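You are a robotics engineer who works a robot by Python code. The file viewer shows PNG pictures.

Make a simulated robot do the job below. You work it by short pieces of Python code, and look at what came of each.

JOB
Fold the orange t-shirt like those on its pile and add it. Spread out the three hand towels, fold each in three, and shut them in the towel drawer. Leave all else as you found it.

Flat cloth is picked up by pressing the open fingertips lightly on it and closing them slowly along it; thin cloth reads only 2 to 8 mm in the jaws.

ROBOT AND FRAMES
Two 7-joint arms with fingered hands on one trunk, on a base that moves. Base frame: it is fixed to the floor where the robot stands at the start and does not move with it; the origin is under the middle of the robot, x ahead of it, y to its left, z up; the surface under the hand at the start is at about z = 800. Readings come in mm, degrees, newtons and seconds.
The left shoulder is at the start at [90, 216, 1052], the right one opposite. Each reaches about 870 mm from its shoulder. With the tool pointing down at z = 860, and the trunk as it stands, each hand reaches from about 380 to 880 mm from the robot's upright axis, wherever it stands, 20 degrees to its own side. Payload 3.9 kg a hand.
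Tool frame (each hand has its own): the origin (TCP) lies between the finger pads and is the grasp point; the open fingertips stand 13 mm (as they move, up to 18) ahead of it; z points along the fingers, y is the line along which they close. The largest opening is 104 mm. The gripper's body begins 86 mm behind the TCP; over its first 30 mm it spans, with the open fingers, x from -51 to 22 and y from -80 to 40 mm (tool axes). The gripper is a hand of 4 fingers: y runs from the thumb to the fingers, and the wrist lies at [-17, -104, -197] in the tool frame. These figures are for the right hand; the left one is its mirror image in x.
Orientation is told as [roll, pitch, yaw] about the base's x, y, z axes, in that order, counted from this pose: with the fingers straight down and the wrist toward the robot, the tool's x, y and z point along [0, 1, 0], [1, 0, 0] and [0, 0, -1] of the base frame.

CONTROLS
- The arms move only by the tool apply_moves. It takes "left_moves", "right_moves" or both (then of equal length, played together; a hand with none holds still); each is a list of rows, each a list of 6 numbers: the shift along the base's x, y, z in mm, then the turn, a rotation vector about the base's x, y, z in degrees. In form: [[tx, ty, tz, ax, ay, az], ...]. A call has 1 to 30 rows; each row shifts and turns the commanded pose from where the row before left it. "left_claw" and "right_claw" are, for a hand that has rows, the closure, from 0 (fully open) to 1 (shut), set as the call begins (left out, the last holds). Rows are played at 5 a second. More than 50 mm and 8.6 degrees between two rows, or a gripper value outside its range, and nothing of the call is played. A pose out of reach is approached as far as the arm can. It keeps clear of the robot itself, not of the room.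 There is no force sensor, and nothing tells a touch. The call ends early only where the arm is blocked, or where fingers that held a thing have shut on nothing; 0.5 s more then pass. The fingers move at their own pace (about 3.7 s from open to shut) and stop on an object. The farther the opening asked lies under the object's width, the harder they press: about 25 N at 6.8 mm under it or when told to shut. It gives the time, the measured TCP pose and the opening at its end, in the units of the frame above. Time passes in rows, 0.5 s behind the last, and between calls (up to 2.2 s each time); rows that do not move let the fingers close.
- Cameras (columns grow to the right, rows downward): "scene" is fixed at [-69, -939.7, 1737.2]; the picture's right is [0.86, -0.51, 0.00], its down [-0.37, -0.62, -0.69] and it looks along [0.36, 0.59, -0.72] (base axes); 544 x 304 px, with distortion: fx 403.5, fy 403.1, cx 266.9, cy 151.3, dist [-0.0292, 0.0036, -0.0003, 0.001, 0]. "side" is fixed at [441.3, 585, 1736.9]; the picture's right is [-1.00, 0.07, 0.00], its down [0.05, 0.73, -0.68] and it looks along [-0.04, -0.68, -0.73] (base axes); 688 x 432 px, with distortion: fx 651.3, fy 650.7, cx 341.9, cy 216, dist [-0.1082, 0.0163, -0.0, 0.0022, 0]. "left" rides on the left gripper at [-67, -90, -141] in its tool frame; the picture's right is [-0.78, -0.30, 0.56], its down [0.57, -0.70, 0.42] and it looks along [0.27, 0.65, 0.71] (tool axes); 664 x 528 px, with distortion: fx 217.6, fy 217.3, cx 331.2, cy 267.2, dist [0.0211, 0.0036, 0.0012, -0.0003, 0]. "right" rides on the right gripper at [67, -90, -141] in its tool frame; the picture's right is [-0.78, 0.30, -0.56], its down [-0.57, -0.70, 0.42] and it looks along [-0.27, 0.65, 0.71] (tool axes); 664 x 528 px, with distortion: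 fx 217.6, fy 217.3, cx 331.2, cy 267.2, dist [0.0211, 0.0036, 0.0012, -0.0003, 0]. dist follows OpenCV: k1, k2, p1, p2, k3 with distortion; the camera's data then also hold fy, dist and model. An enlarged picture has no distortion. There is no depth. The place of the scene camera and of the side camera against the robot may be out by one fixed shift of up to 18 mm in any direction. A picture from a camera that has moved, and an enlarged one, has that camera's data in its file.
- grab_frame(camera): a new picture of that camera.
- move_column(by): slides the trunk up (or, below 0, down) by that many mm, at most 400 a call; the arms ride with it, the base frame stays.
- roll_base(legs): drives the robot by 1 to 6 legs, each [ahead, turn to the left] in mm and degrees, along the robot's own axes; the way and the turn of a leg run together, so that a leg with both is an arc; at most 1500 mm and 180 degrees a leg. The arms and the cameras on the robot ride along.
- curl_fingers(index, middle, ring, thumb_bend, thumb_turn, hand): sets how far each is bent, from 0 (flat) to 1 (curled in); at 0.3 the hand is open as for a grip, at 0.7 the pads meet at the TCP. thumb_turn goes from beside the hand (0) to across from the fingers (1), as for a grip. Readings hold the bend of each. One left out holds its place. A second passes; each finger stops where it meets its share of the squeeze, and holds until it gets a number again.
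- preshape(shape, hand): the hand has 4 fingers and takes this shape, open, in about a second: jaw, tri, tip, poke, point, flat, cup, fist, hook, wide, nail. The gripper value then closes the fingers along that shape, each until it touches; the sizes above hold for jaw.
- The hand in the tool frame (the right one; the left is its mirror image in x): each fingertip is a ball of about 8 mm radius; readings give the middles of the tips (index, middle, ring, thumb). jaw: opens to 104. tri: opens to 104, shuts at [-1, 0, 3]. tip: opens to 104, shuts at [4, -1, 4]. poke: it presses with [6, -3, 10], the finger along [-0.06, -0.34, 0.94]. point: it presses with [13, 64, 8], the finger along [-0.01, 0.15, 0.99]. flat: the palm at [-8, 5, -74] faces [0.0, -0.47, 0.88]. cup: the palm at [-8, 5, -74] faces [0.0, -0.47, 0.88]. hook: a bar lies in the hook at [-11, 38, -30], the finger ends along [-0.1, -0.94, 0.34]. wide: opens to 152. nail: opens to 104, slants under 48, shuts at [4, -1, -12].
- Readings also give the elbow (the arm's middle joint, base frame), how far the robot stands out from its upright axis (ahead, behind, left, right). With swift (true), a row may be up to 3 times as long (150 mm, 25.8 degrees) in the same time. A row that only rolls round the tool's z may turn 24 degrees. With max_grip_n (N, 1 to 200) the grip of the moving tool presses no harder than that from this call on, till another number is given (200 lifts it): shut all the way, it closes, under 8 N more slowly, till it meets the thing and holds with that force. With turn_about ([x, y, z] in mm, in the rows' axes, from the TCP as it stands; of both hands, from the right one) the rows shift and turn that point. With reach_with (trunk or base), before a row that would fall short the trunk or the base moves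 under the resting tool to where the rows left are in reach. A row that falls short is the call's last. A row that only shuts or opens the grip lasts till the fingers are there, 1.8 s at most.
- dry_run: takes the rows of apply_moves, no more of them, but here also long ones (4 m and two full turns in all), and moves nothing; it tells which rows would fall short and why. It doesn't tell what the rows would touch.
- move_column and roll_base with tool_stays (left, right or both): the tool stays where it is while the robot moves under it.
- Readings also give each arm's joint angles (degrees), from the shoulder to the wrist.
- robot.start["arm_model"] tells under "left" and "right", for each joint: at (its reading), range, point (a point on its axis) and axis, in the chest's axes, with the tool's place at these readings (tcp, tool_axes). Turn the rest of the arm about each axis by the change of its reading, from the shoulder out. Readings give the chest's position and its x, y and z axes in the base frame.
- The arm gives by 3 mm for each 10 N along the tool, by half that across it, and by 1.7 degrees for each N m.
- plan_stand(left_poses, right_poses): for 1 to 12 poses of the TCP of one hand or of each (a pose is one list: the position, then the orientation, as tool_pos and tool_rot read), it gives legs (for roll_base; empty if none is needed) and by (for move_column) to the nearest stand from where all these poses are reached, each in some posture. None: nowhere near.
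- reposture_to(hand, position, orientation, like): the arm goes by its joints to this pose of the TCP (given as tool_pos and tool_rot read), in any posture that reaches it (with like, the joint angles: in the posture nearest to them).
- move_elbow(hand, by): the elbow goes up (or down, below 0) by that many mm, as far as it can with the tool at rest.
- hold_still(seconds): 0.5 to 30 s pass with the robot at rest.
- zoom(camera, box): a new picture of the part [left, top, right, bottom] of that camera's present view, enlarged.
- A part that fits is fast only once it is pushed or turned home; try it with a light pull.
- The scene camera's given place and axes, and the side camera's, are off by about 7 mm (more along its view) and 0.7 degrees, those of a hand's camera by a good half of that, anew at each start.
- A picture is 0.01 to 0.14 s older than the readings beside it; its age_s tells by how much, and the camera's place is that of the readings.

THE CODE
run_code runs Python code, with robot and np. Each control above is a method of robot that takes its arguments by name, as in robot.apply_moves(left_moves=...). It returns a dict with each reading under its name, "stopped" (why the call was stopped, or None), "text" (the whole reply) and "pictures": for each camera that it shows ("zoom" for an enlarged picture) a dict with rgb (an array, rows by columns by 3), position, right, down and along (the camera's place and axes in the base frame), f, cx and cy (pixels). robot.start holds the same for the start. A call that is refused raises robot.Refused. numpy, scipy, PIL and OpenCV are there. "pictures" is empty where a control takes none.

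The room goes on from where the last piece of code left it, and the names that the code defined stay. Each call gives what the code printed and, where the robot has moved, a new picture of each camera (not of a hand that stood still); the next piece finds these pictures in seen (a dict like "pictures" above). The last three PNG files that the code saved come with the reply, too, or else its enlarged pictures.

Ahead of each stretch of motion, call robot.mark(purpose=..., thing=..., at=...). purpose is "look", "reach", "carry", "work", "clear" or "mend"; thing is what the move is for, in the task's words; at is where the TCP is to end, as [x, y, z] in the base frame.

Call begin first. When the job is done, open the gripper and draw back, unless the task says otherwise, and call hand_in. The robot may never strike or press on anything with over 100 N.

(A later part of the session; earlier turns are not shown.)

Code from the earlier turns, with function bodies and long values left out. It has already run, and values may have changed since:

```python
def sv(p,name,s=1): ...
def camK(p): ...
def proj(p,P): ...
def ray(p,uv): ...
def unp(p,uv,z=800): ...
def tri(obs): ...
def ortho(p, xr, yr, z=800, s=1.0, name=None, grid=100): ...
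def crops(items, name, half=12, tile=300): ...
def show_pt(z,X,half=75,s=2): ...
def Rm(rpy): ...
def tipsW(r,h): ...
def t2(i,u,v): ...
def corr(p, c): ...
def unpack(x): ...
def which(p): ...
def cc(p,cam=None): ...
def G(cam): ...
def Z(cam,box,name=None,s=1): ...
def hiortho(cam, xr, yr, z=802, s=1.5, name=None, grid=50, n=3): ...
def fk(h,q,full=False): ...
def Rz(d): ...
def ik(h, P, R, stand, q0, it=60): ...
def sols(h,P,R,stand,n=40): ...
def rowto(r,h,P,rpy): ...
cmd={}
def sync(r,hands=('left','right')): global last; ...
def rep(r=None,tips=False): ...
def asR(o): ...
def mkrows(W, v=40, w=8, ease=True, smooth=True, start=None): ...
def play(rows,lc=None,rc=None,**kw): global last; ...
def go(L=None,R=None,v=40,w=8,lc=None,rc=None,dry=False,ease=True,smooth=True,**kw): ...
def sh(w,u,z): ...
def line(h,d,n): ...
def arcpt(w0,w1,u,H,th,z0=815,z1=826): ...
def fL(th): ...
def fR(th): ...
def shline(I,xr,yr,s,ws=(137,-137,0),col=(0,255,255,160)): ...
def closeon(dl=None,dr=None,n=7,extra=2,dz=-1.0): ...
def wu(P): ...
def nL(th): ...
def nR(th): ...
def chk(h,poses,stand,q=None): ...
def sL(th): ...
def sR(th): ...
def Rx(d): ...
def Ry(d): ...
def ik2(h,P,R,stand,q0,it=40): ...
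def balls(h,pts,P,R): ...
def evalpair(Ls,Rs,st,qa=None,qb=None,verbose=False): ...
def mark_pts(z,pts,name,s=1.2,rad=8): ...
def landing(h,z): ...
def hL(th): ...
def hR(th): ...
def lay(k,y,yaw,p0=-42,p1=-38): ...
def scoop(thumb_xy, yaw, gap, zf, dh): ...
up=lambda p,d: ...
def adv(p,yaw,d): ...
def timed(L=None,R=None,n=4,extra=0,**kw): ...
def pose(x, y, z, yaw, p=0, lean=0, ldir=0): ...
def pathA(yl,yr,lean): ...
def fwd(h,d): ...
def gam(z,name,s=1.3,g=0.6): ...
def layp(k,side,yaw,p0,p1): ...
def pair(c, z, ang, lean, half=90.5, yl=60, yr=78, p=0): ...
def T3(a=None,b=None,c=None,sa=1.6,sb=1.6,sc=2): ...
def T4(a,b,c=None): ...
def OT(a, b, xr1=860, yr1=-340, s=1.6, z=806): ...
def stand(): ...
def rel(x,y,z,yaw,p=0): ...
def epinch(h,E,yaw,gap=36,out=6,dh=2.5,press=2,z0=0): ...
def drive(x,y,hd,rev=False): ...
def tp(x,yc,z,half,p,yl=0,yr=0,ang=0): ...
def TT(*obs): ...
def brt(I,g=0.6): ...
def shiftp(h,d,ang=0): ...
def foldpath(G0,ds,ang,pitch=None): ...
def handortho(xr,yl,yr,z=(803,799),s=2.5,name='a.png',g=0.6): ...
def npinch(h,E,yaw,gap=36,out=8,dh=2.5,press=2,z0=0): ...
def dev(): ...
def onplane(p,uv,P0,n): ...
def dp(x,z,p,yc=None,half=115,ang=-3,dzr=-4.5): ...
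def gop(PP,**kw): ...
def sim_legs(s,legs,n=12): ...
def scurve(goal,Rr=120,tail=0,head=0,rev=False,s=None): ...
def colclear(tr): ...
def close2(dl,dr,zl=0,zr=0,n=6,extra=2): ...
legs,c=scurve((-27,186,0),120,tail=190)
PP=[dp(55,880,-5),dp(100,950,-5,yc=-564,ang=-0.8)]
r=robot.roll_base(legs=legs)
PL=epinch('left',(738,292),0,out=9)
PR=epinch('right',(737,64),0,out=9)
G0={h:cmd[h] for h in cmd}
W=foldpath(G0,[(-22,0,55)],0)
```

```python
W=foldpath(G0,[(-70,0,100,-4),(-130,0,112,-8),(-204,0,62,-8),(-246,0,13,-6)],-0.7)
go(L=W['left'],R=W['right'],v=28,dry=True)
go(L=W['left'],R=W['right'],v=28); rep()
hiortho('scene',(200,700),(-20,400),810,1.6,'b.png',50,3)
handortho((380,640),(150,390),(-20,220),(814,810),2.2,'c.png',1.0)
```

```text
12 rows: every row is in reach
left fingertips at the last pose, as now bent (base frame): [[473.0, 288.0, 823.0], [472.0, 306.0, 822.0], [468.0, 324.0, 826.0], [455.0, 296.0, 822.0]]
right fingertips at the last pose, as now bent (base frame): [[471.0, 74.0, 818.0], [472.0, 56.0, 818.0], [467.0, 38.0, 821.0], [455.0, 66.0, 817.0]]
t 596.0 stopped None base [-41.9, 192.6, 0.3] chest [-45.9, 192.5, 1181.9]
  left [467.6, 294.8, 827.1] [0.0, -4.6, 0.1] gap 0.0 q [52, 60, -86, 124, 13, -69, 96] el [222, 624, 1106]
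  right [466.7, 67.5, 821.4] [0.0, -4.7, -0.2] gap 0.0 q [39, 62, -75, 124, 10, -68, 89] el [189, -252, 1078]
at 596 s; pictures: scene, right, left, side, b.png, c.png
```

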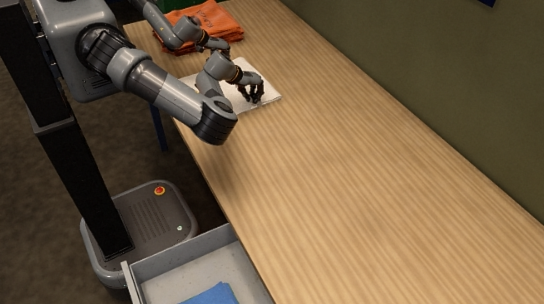

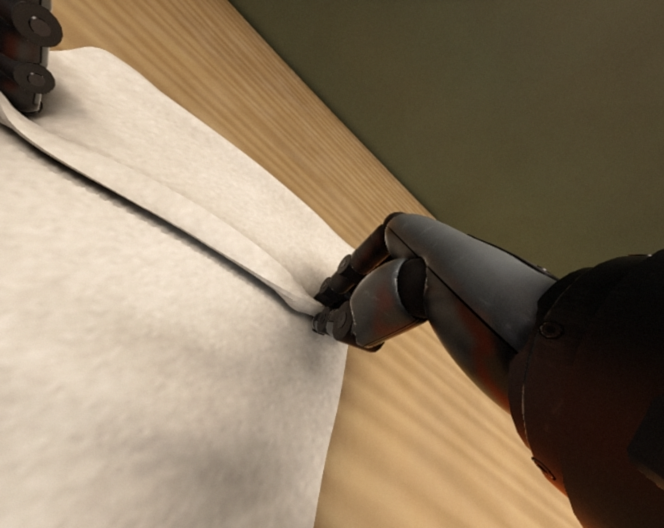

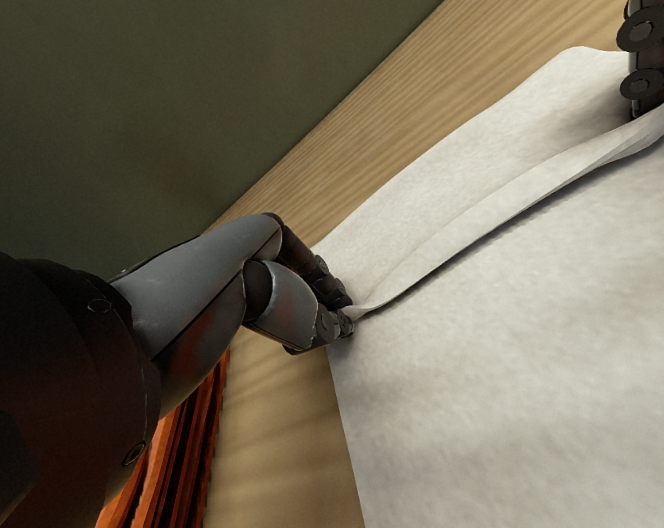

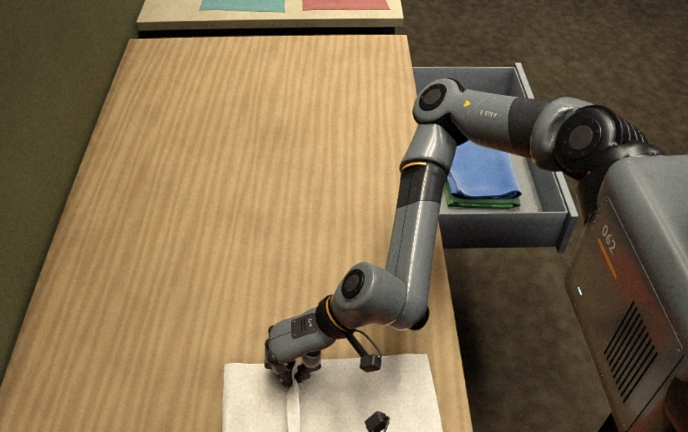

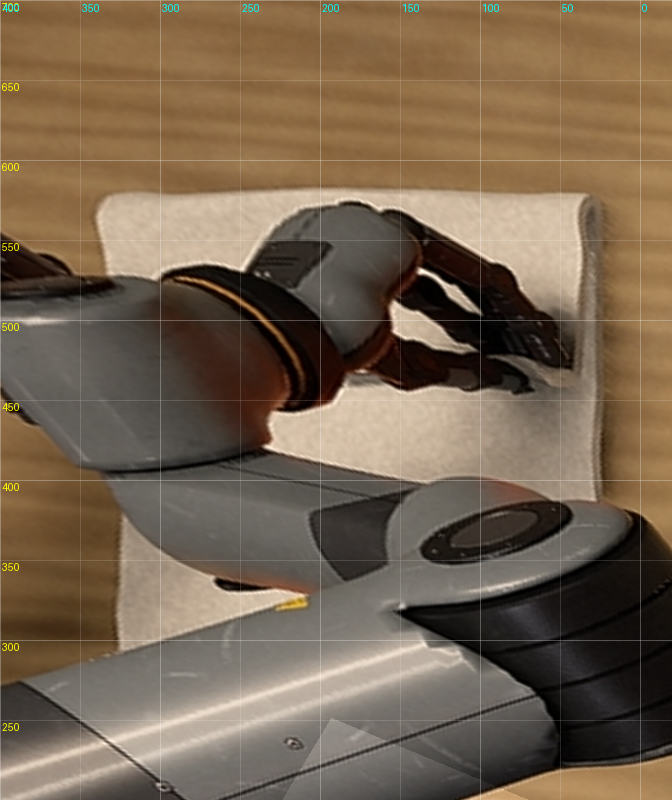

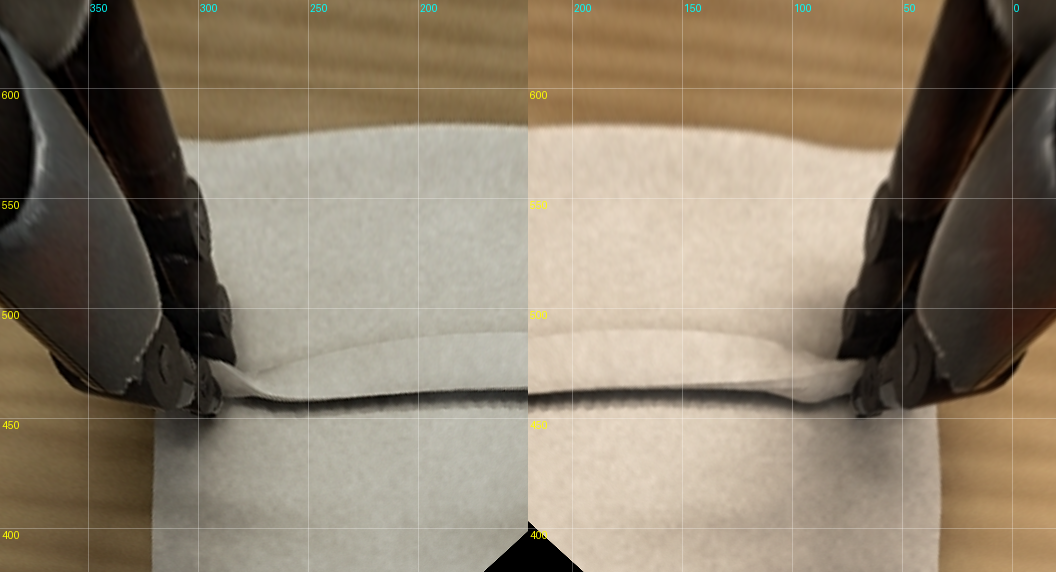

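```python
robot.mark(purpose='clear',thing='white hand towel',at=[435,181,880])
play({h:line(h,fwd(h,-21)+[0,0,0],6) for h in ('left','right')},lc=1-36/104,rc=1-36/104)
play({h:np.r_[line(h,fwd(h,-10)+[0,0,15],1),line(h,fwd(h,-3)+[0,0,41],2)] for h in ('left','right')}); rep()
handortho((340,640),(150,390),(-20,220),(811,807),2.2,'c.png',1.0)
```

```text
t 598.5 stopped None base [-42.0, 192.6, 0.3] chest [-46.4, 192.6, 1180.8]
  left [432.6, 295.5, 883.6] [-0.1, -4.6, 0.1] gap 34.0 q [54, 66, -83, 136, 18, -76, 96] el [211, 641, 1132]
  right [432.2, 66.8, 877.5] [0.1, -4.7, -0.3] gap 37.0 q [40, 68, -72, 137, 14, -75, 90] el [179, -270, 1105]
at 599 s; pictures: scene, right, left, side, c.png
```

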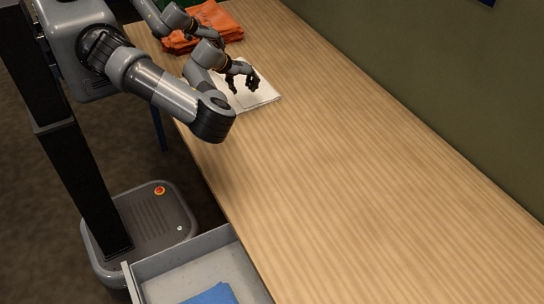

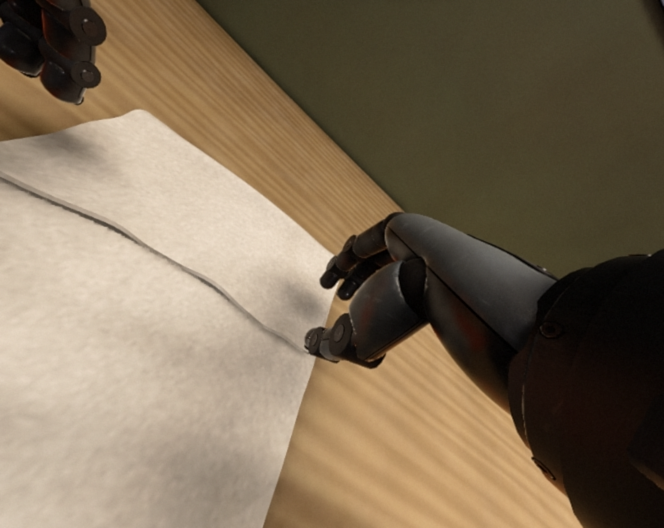

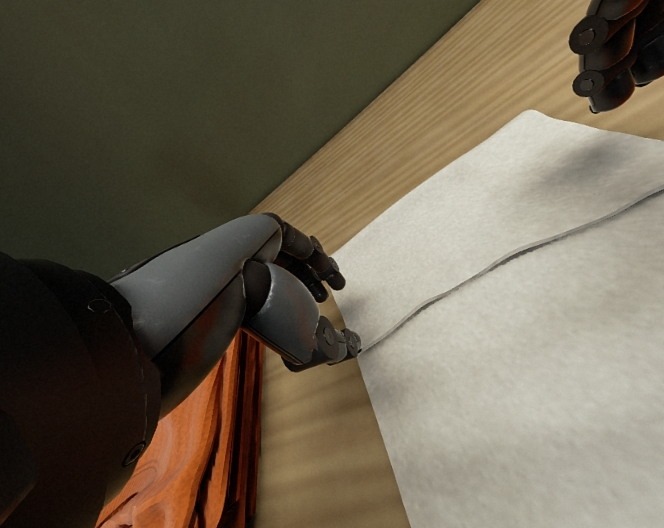

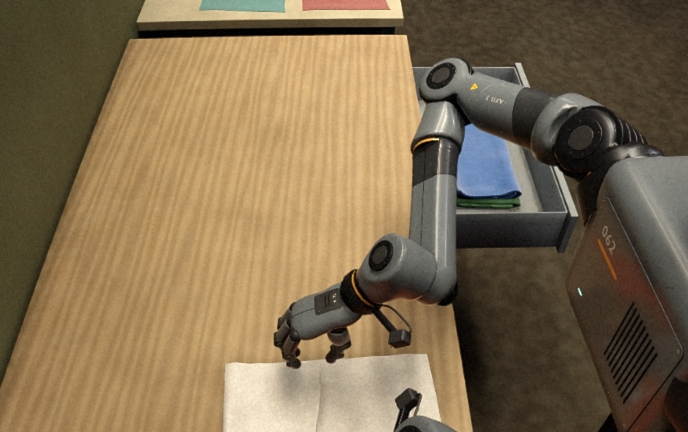

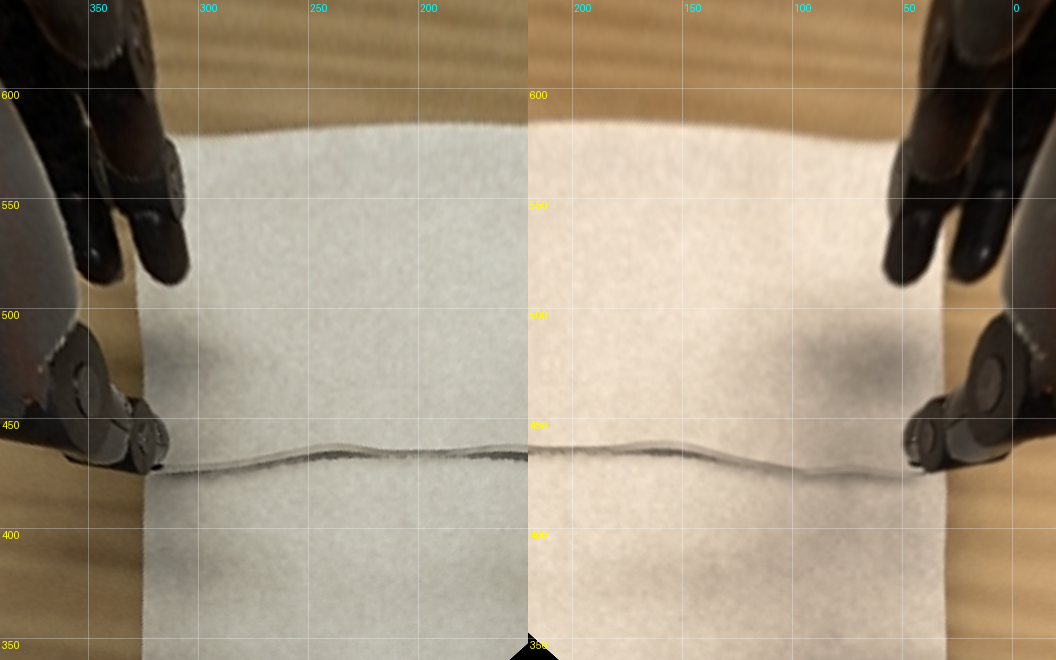

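```python
robot.mark(purpose='reach',thing='white hand towel: near edge',at=[262,184,815])
r=robot.roll_base(legs=[[-172,0]]); sync(r); rep()
handortho((160,460),(150,390),(-20,220),(807,803),2.5,'a.png',1.0)
```

```text
t 600.6 stopped None base [-220.1, 190.9, 0.2] chest [-218.0, 191.6, 1180.6]
  left [261.1, 293.5, 882.7] [0.0, -4.5, 0.0] gap 34.0 q [54, 66, -83, 136, 18, -76, 96] el [39, 639, 1132]
  right [260.0, 65.2, 876.5] [0.1, -4.6, -0.4] gap 37.0 q [40, 68, -72, 137, 14, -75, 90] el [5, -271, 1104]
at 601 s; pictures: scene, right, left, side, a.png
```

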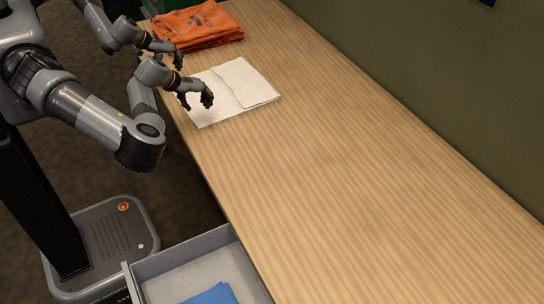

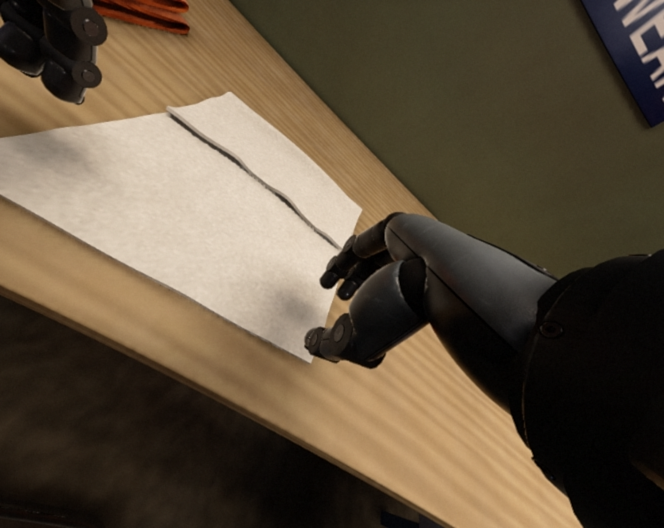

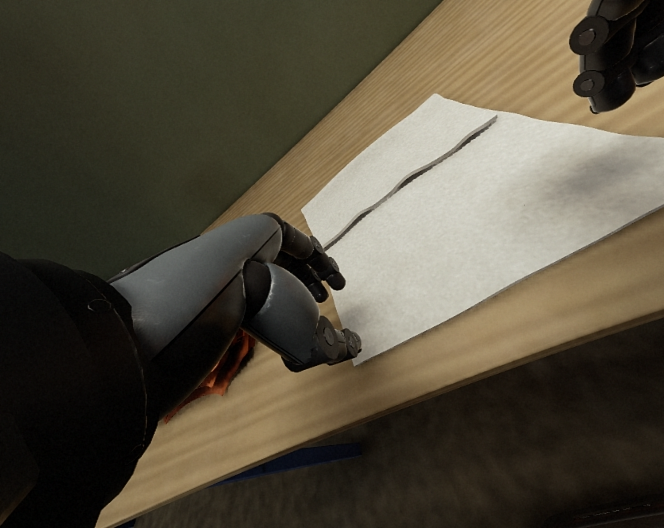

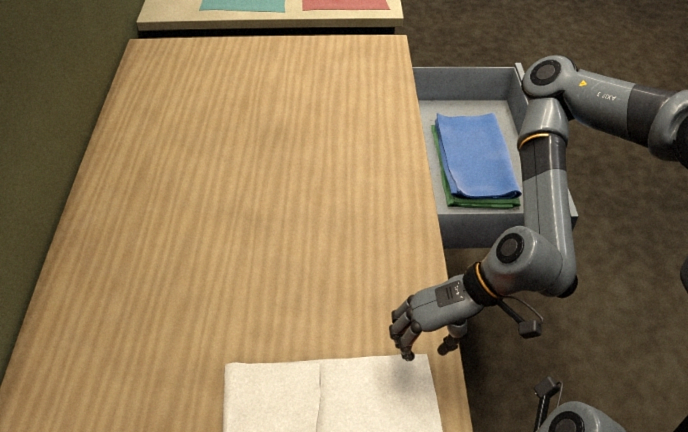

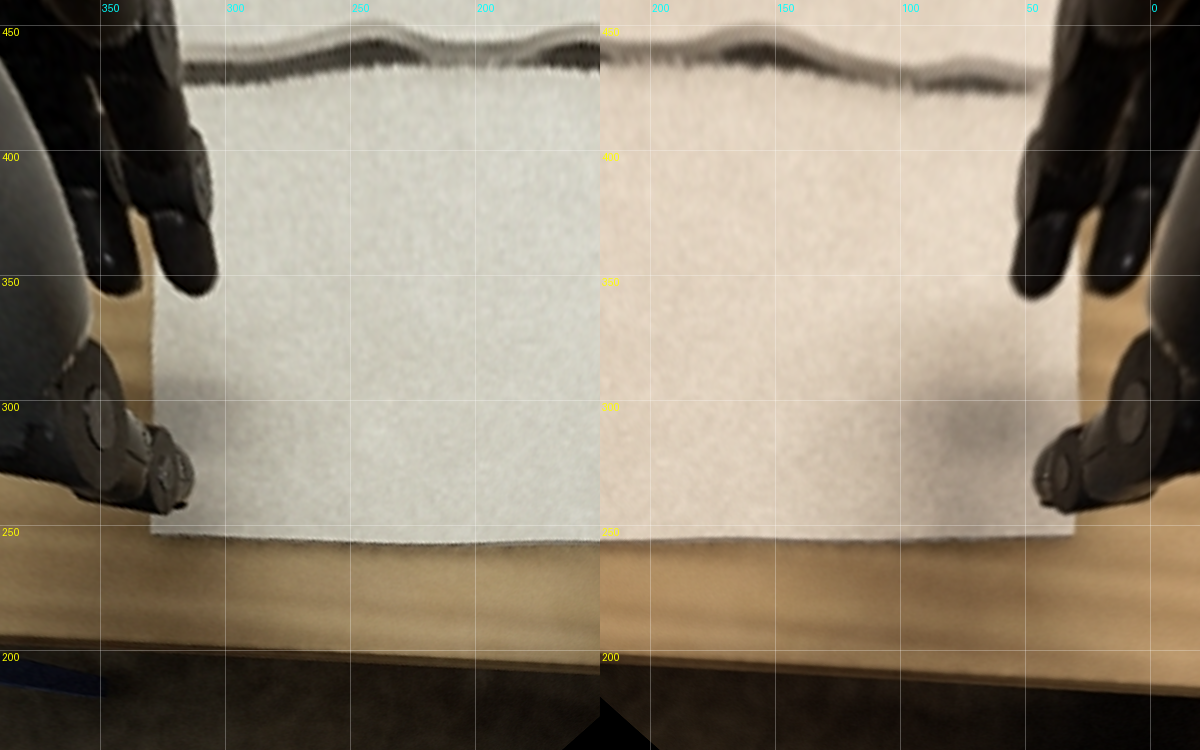

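```python
PL=npinch('left',(245,295),0,out=10); PR=npinch('right',(245,65),0,out=10)
go(L=[up(PL,16),PL],R=[up(PR,16),up(PR,-0.5)],v=20,lc=1-36/104); rep(); dev()
```

```text
t 602.0 stopped None base [-220.1, 190.9, 0.2] chest [-220.3, 191.6, 1180.9]
  left [260.1, 295.2, 817.6] [-0.1, -4.1, 0.0] gap 34.2 q [49, 62, -88, 128, 9, -71, 99] el [37, 631, 1100]
  right [259.3, 65.4, 812.6] [0.2, -4.2, 0.0] gap 37.0 q [36, 63, -76, 128, 6, -69, 91] el [-1, -262, 1072]
{'left': array([-0.6,  0.2,  2.8]), 'right': array([-1.4,  0.4,  2.8])}
at 602 s; pictures: scene, right, left, side
```

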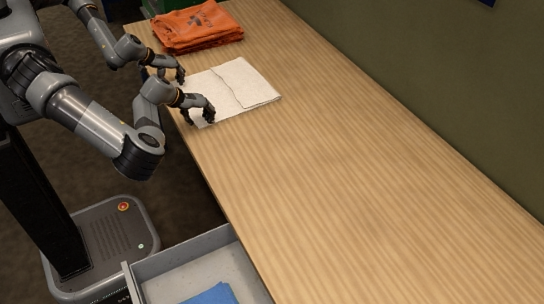

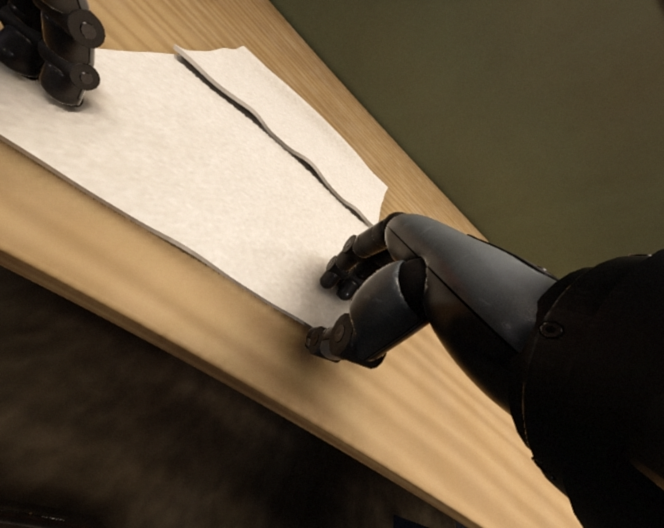

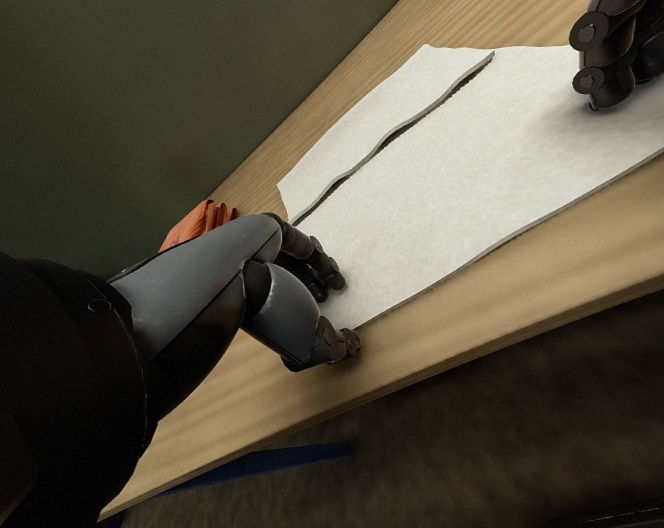

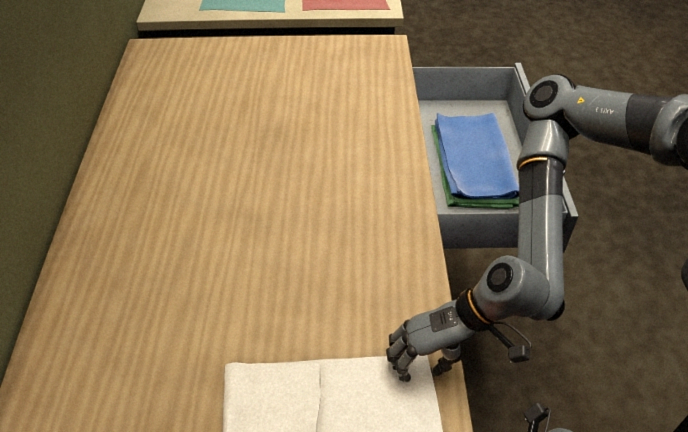

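```python
close2(11,11,0,0)
robot.mark(purpose='work',thing='white hand towel: second fold',at=[523,178,833])
G0={h:cmd[h] for h in cmd}
W=foldpath(G0,[(22,0,55)],-0.5); go(L=W['left'],R=W['right'],v=22); rep()
hiortho('scene',(200,700),(-20,400),810,1.6,'b.png',50,3)
```

```text
t 605.3 stopped None base [-220.1, 190.9, 0.2] chest [-219.0, 191.5, 1180.2]
  left [293.1, 294.6, 870.0] [-0.2, -4.0, 0.0] gap 0.0 q [55, 64, -83, 129, 20, -71, 94] el [49, 630, 1128]
  right [292.3, 64.7, 865.5] [-0.1, -4.1, 0.0] gap 0.0 q [42, 65, -71, 130, 17, -72, 86] el [18, -261, 1097]
at 605 s; pictures: scene, right, left, side, b.png
```

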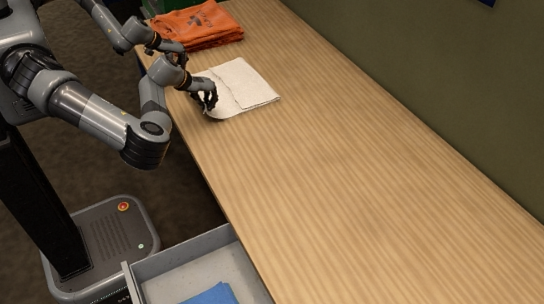

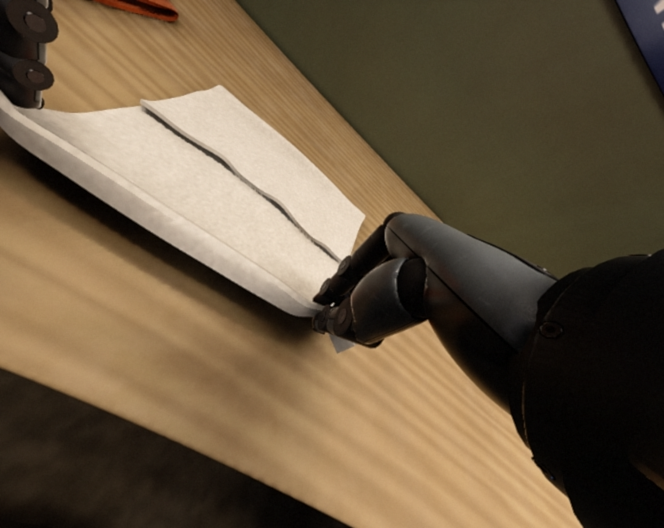

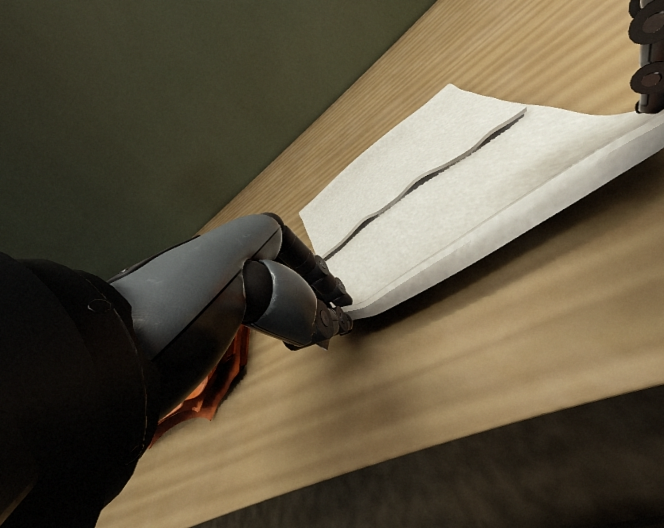

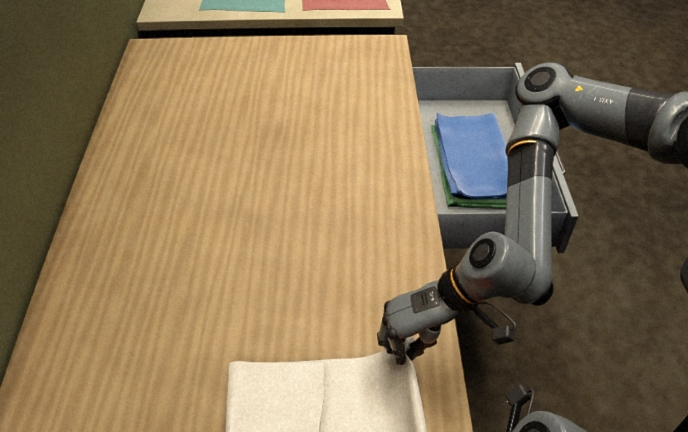

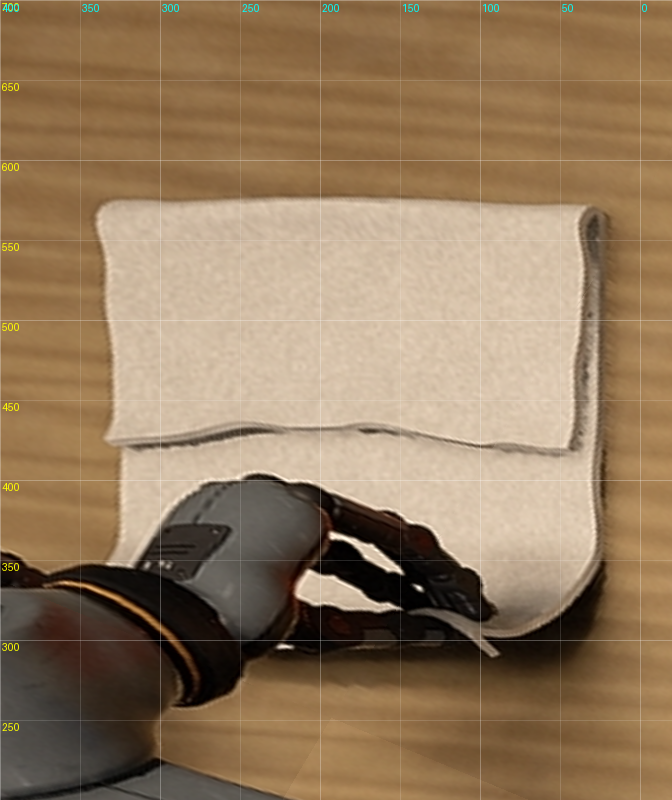

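```python
W=foldpath(G0,[(70,0,100,4),(132,0,116,8),(207,0,72,10),(253,0,21,9)],-0.5)
go(L=W['left'],R=W['right'],v=28,dry=True)
go(L=W['left'],R=W['right'],v=28); rep()
hiortho('scene',(300,650),(-20,400),812,1.8,'b.png',50,3)
handortho((380,640),(150,390),(-20,220),(816,812),2.2,'c.png',1.0)
```

```text
12 rows: every row is in reach
left fingertips at the last pose, as now bent (base frame): [[530.0, 286.0, 831.0], [530.0, 304.0, 832.0], [524.0, 322.0, 837.0], [514.0, 294.0, 834.0]]
right fingertips at the last pose, as now bent (base frame): [[527.0, 70.0, 826.0], [528.0, 52.0, 827.0], [524.0, 34.0, 830.0], [512.0, 62.0, 828.0]]
t 608.3 stopped None base [-220.1, 190.9, 0.2] chest [-219.7, 191.8, 1180.2]
  left [524.2, 293.1, 836.6] [0.0, 4.9, -0.1] gap 0.0 q [70, 32, -80, 62, 55, -52, 58] el [140, 483, 1117]
  right [523.4, 63.1, 831.5] [0.1, 5.0, 0.0] gap 0.0 q [63, 34, -70, 64, 50, -55, 53] el [130, -116, 1095]
at 608 s; pictures: scene, right, left, side, b.png, c.png
```

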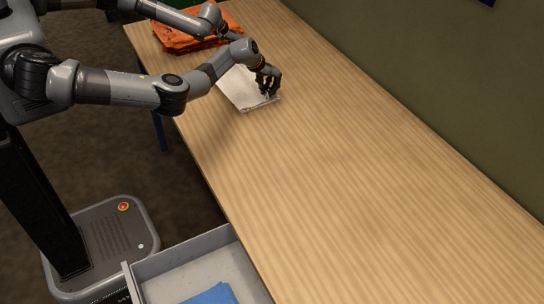

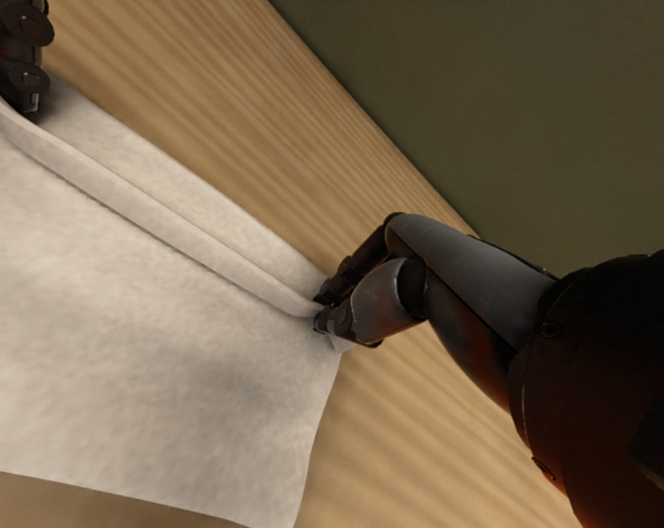

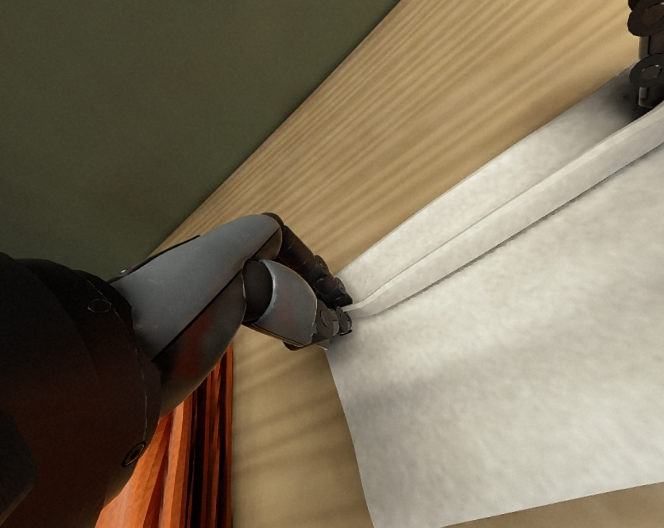

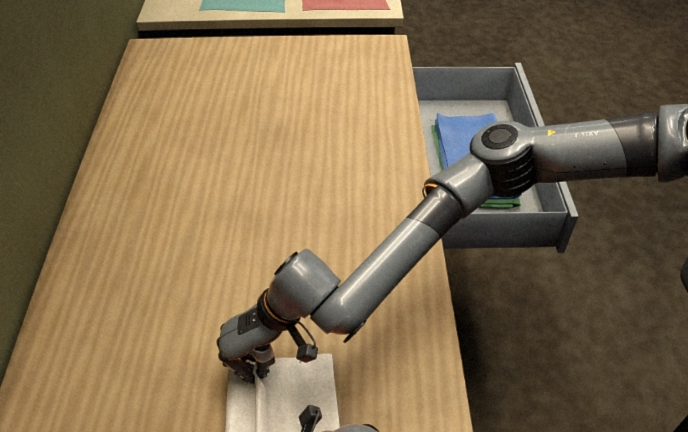

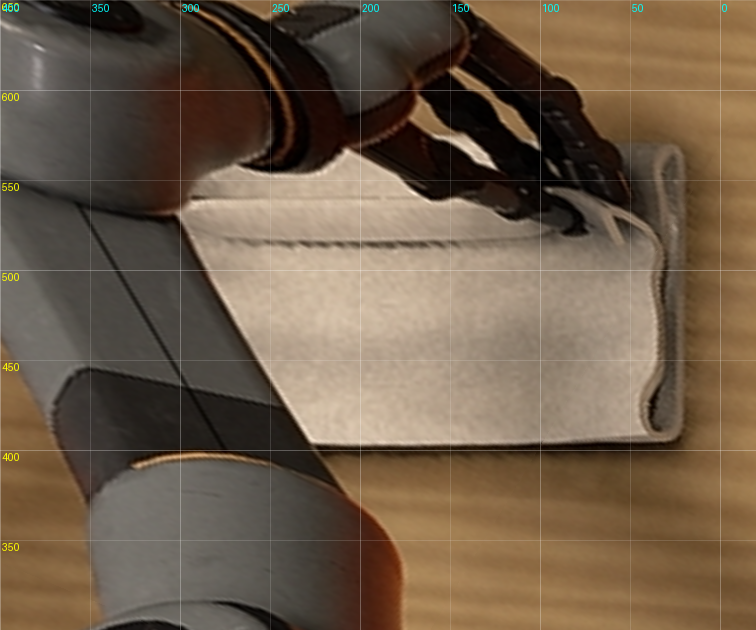

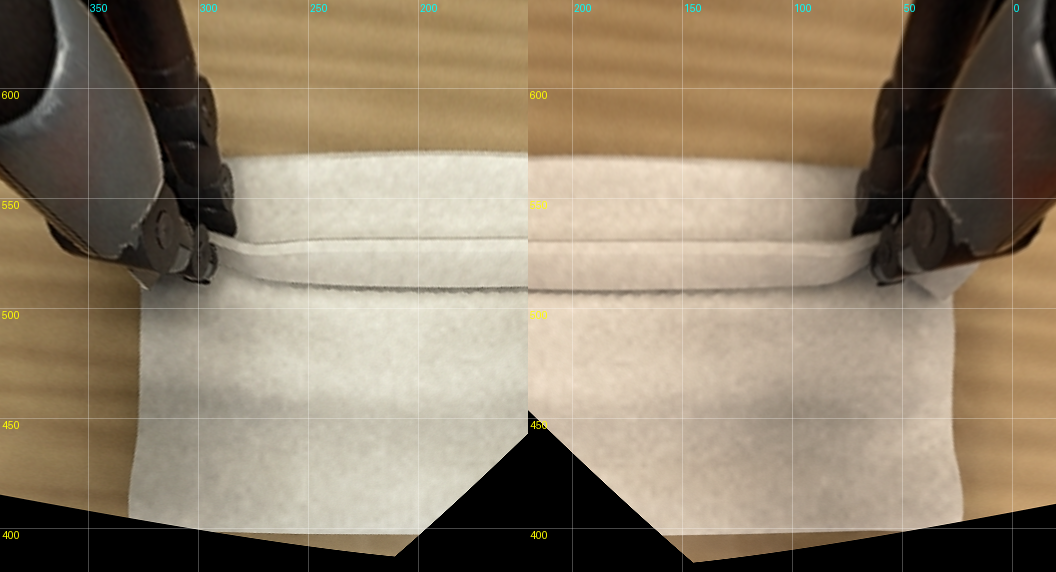

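```python
robot.mark(purpose='clear',thing='white hand towel',at=[548,178,875])
play({h:line(h,fwd(h,16)+[0,0,3],6) for h in ('left','right')},lc=1-48/104,rc=1-48/104)
play({h:line(h,fwd(h,8)+[0,0,38],3) for h in ('left','right')}); rep()
hiortho('scene',(300,650),(-20,400),812,1.8,'b.png',50,3)
handortho((440,680),(150,390),(-20,220),(815,811),2.5,'a.png',1.0)
```

```text
t 611.1 stopped None base [-220.1, 190.9, 0.2] chest [-219.2, 191.4, 1180.2]
  left [548.6, 293.3, 877.6] [0.0, 4.9, -0.1] gap 48.0 q [74, 29, -77, 56, 60, -55, 51] el [149, 464, 1134]
  right [548.3, 61.6, 871.8] [0.1, 5.0, 0.0] gap 48.2 q [69, 32, -70, 58, 55, -56, 47] el [142, -98, 1117]
at 611 s; pictures: scene, right, left, side, b.png, a.png
```

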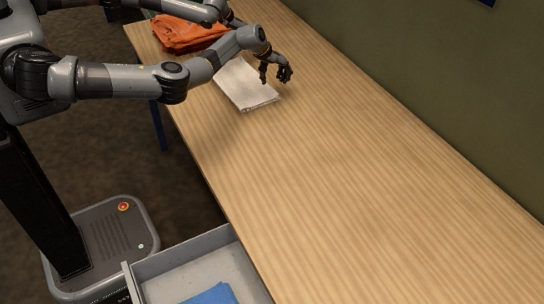

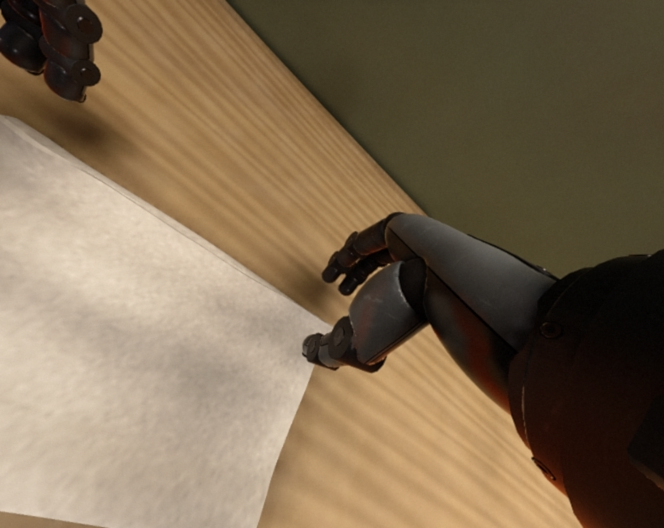

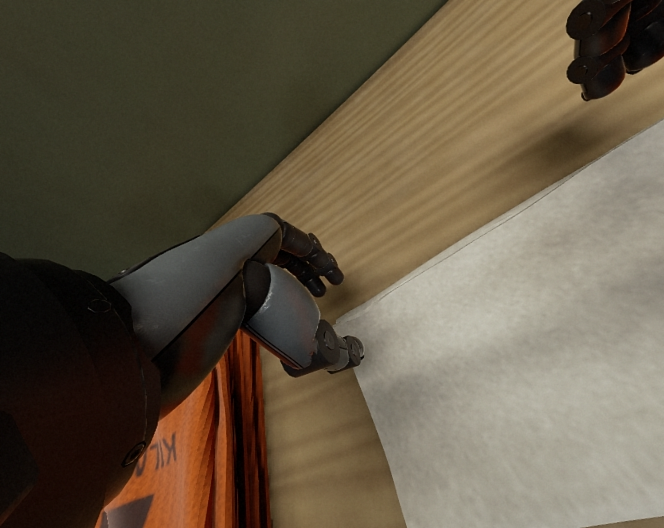

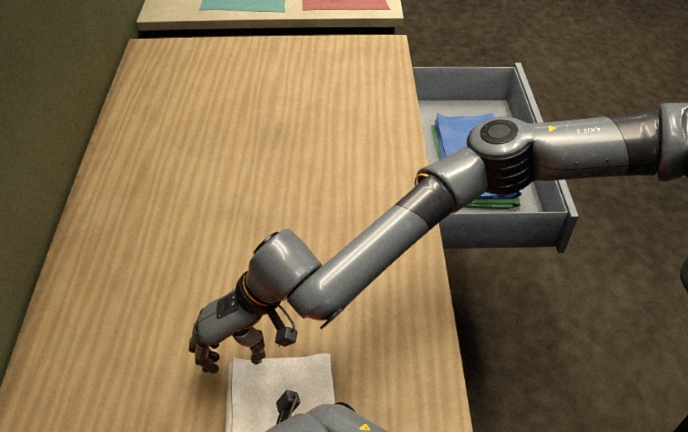

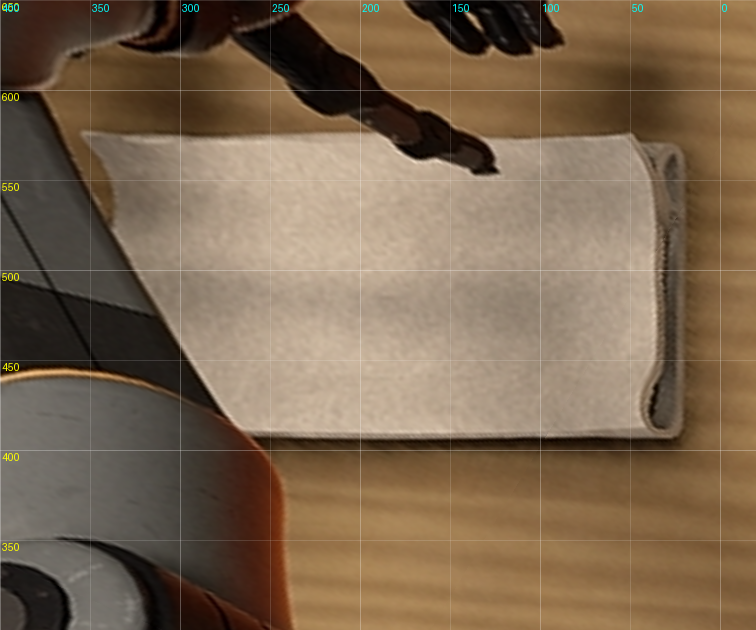

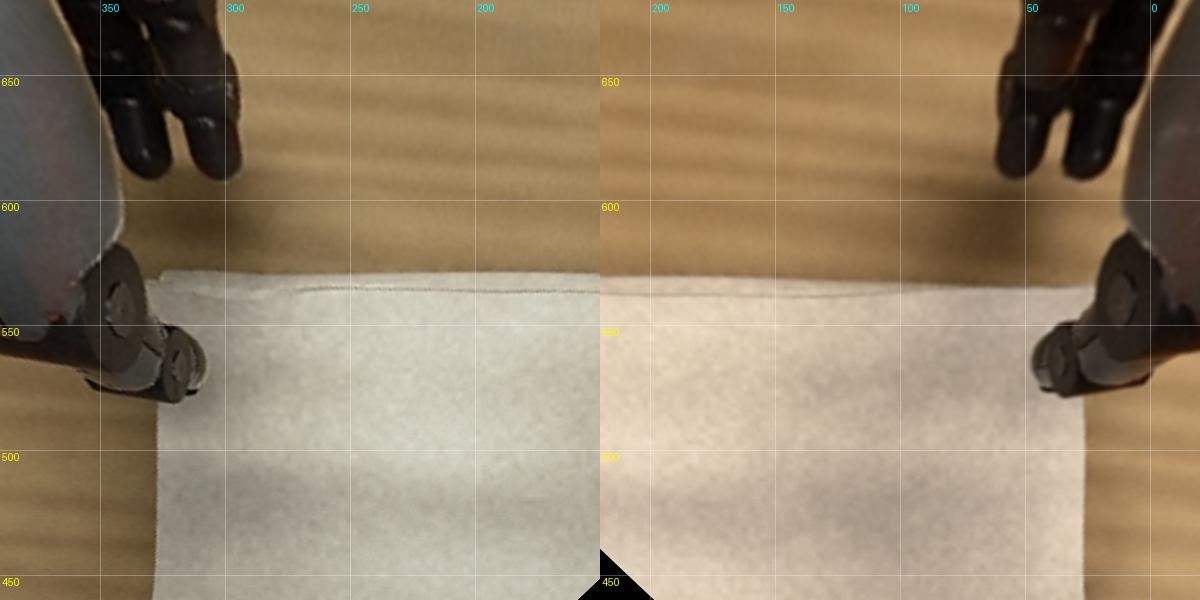

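```python
robot.mark(purpose='reach',thing='folded white hand towel',at=[548,176,815])
PL=epinch('left',(572,291),-0.7,gap=48,out=10,dh=6); PR=epinch('right',(568,61),-0.7,gap=48,out=10,dh=6)
go(L=[up(PL,22),PL],R=[up(PR,22),up(PR,-1)],v=17); rep(); dev()
z=Z('scene',[225,60,305,125]); gam(z,'a.png',1.3,0.8)
```

```text
t 612.6 stopped None base [-220.1, 190.9, 0.2] chest [-220.8, 191.5, 1181.0]
  left [550.1, 291.3, 821.0] [-0.1, 4.0, -0.7] gap 48.0 q [71, 23, -81, 47, 59, -47, 50] el [146, 440, 1110]
  right [545.2, 60.7, 814.3] [0.0, 4.0, -0.5] gap 48.2 q [65, 28, -72, 52, 51, -50, 49] el [137, -84, 1091]
{'left': array([-0. ,  0. ,  4.4]), 'right': array([-0.9, -0.6,  3.2])}
at 613 s; pictures: scene, right, left, side, a.png
```

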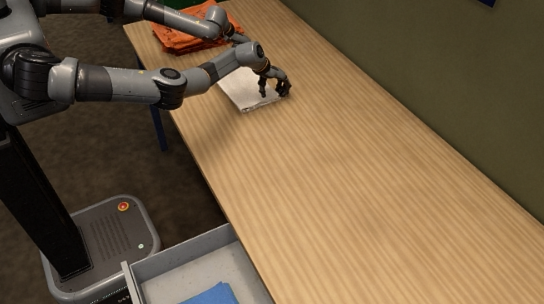

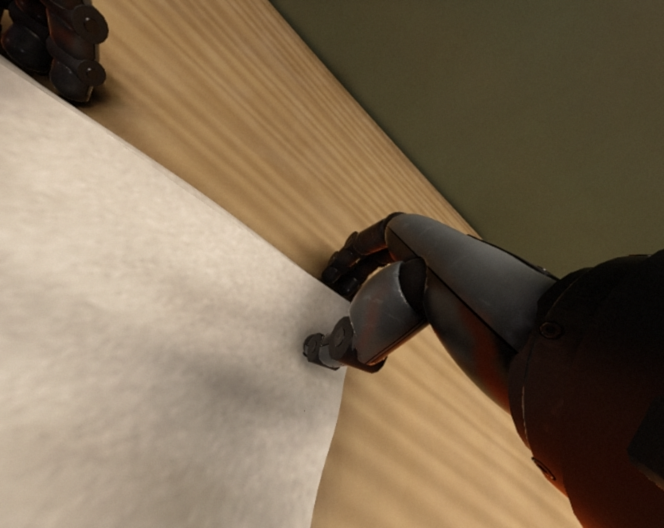

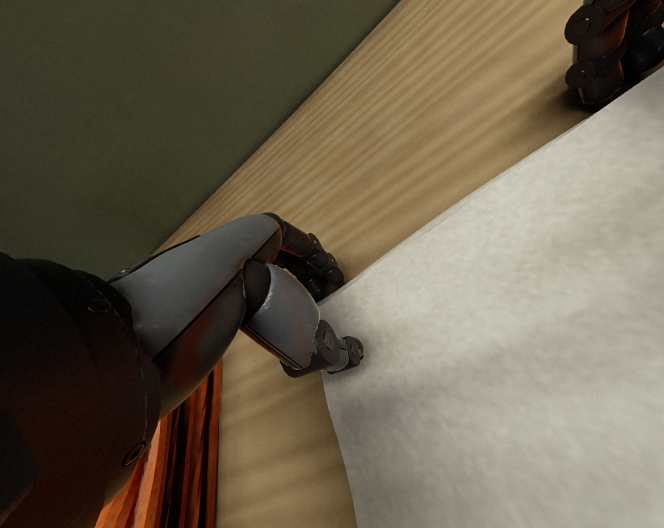

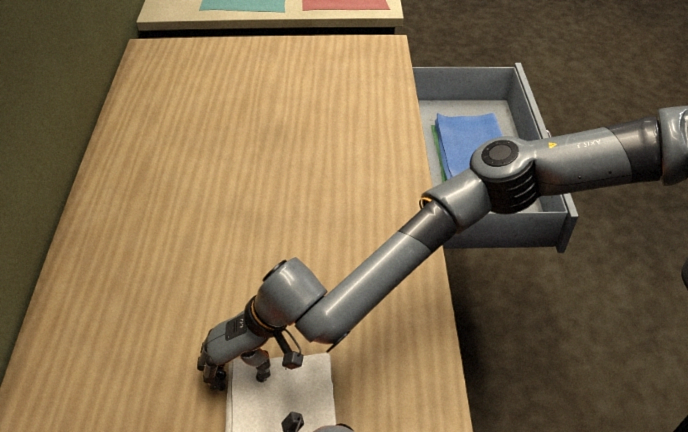

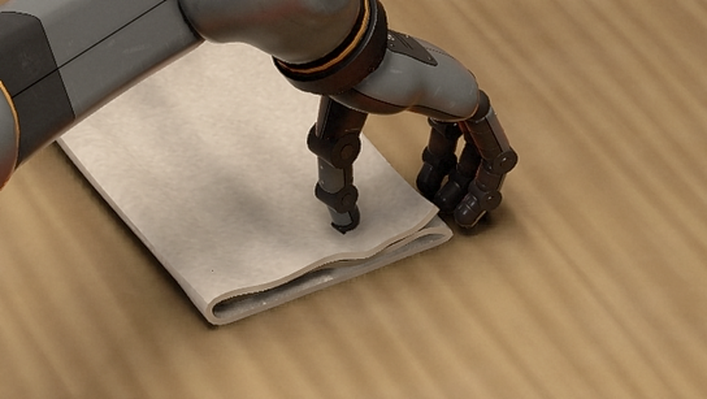

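```python
close2(-17,-17,0,0,n=8); rep()
robot.mark(purpose='carry',thing='folded white hand towel',at=[55,-588,715])
G0={h:cmd[h] for h in cmd}
W=foldpath(G0,[(-14,0,50,-6)],-0.7)
go(L=W['left'],R=W['right'],v=18); rep()
z=Z('scene',[220,55,300,120]); gam(z,'a.png',1.3,0.8)
z=Z('left',[290,230,450,380]); gam(z,'c.png',1.0,0.8)
```

```text
t 615.1 stopped None base [-220.1, 190.9, 0.2] chest [-220.7, 191.6, 1180.8]
  left [533.8, 290.0, 822.5] [-0.1, 4.0, -0.7] gap 1.2 q [70, 28, -81, 56, 55, -49, 56] el [142, 466, 1110]
  right [529.7, 62.9, 816.6] [0.1, 3.7, -0.4] gap 0.0 q [63, 32, -71, 60, 48, -52, 53] el [130, -106, 1088]
t 616.4 stopped None base [-220.1, 190.9, 0.2] chest [-218.8, 191.6, 1180.6]
  left [519.5, 291.7, 867.1] [-0.1, -1.6, -0.5] gap 0.0 q [69, 38, -79, 74, 45, -53, 66] el [131, 515, 1124]
  right [514.9, 61.2, 862.3] [0.0, -1.8, -0.8] gap 0.0 q [62, 41, -71, 77, 40, -55, 63] el [117, -151, 1101]
at 617 s; pictures: scene, right, left, side, a.png, c.png
```

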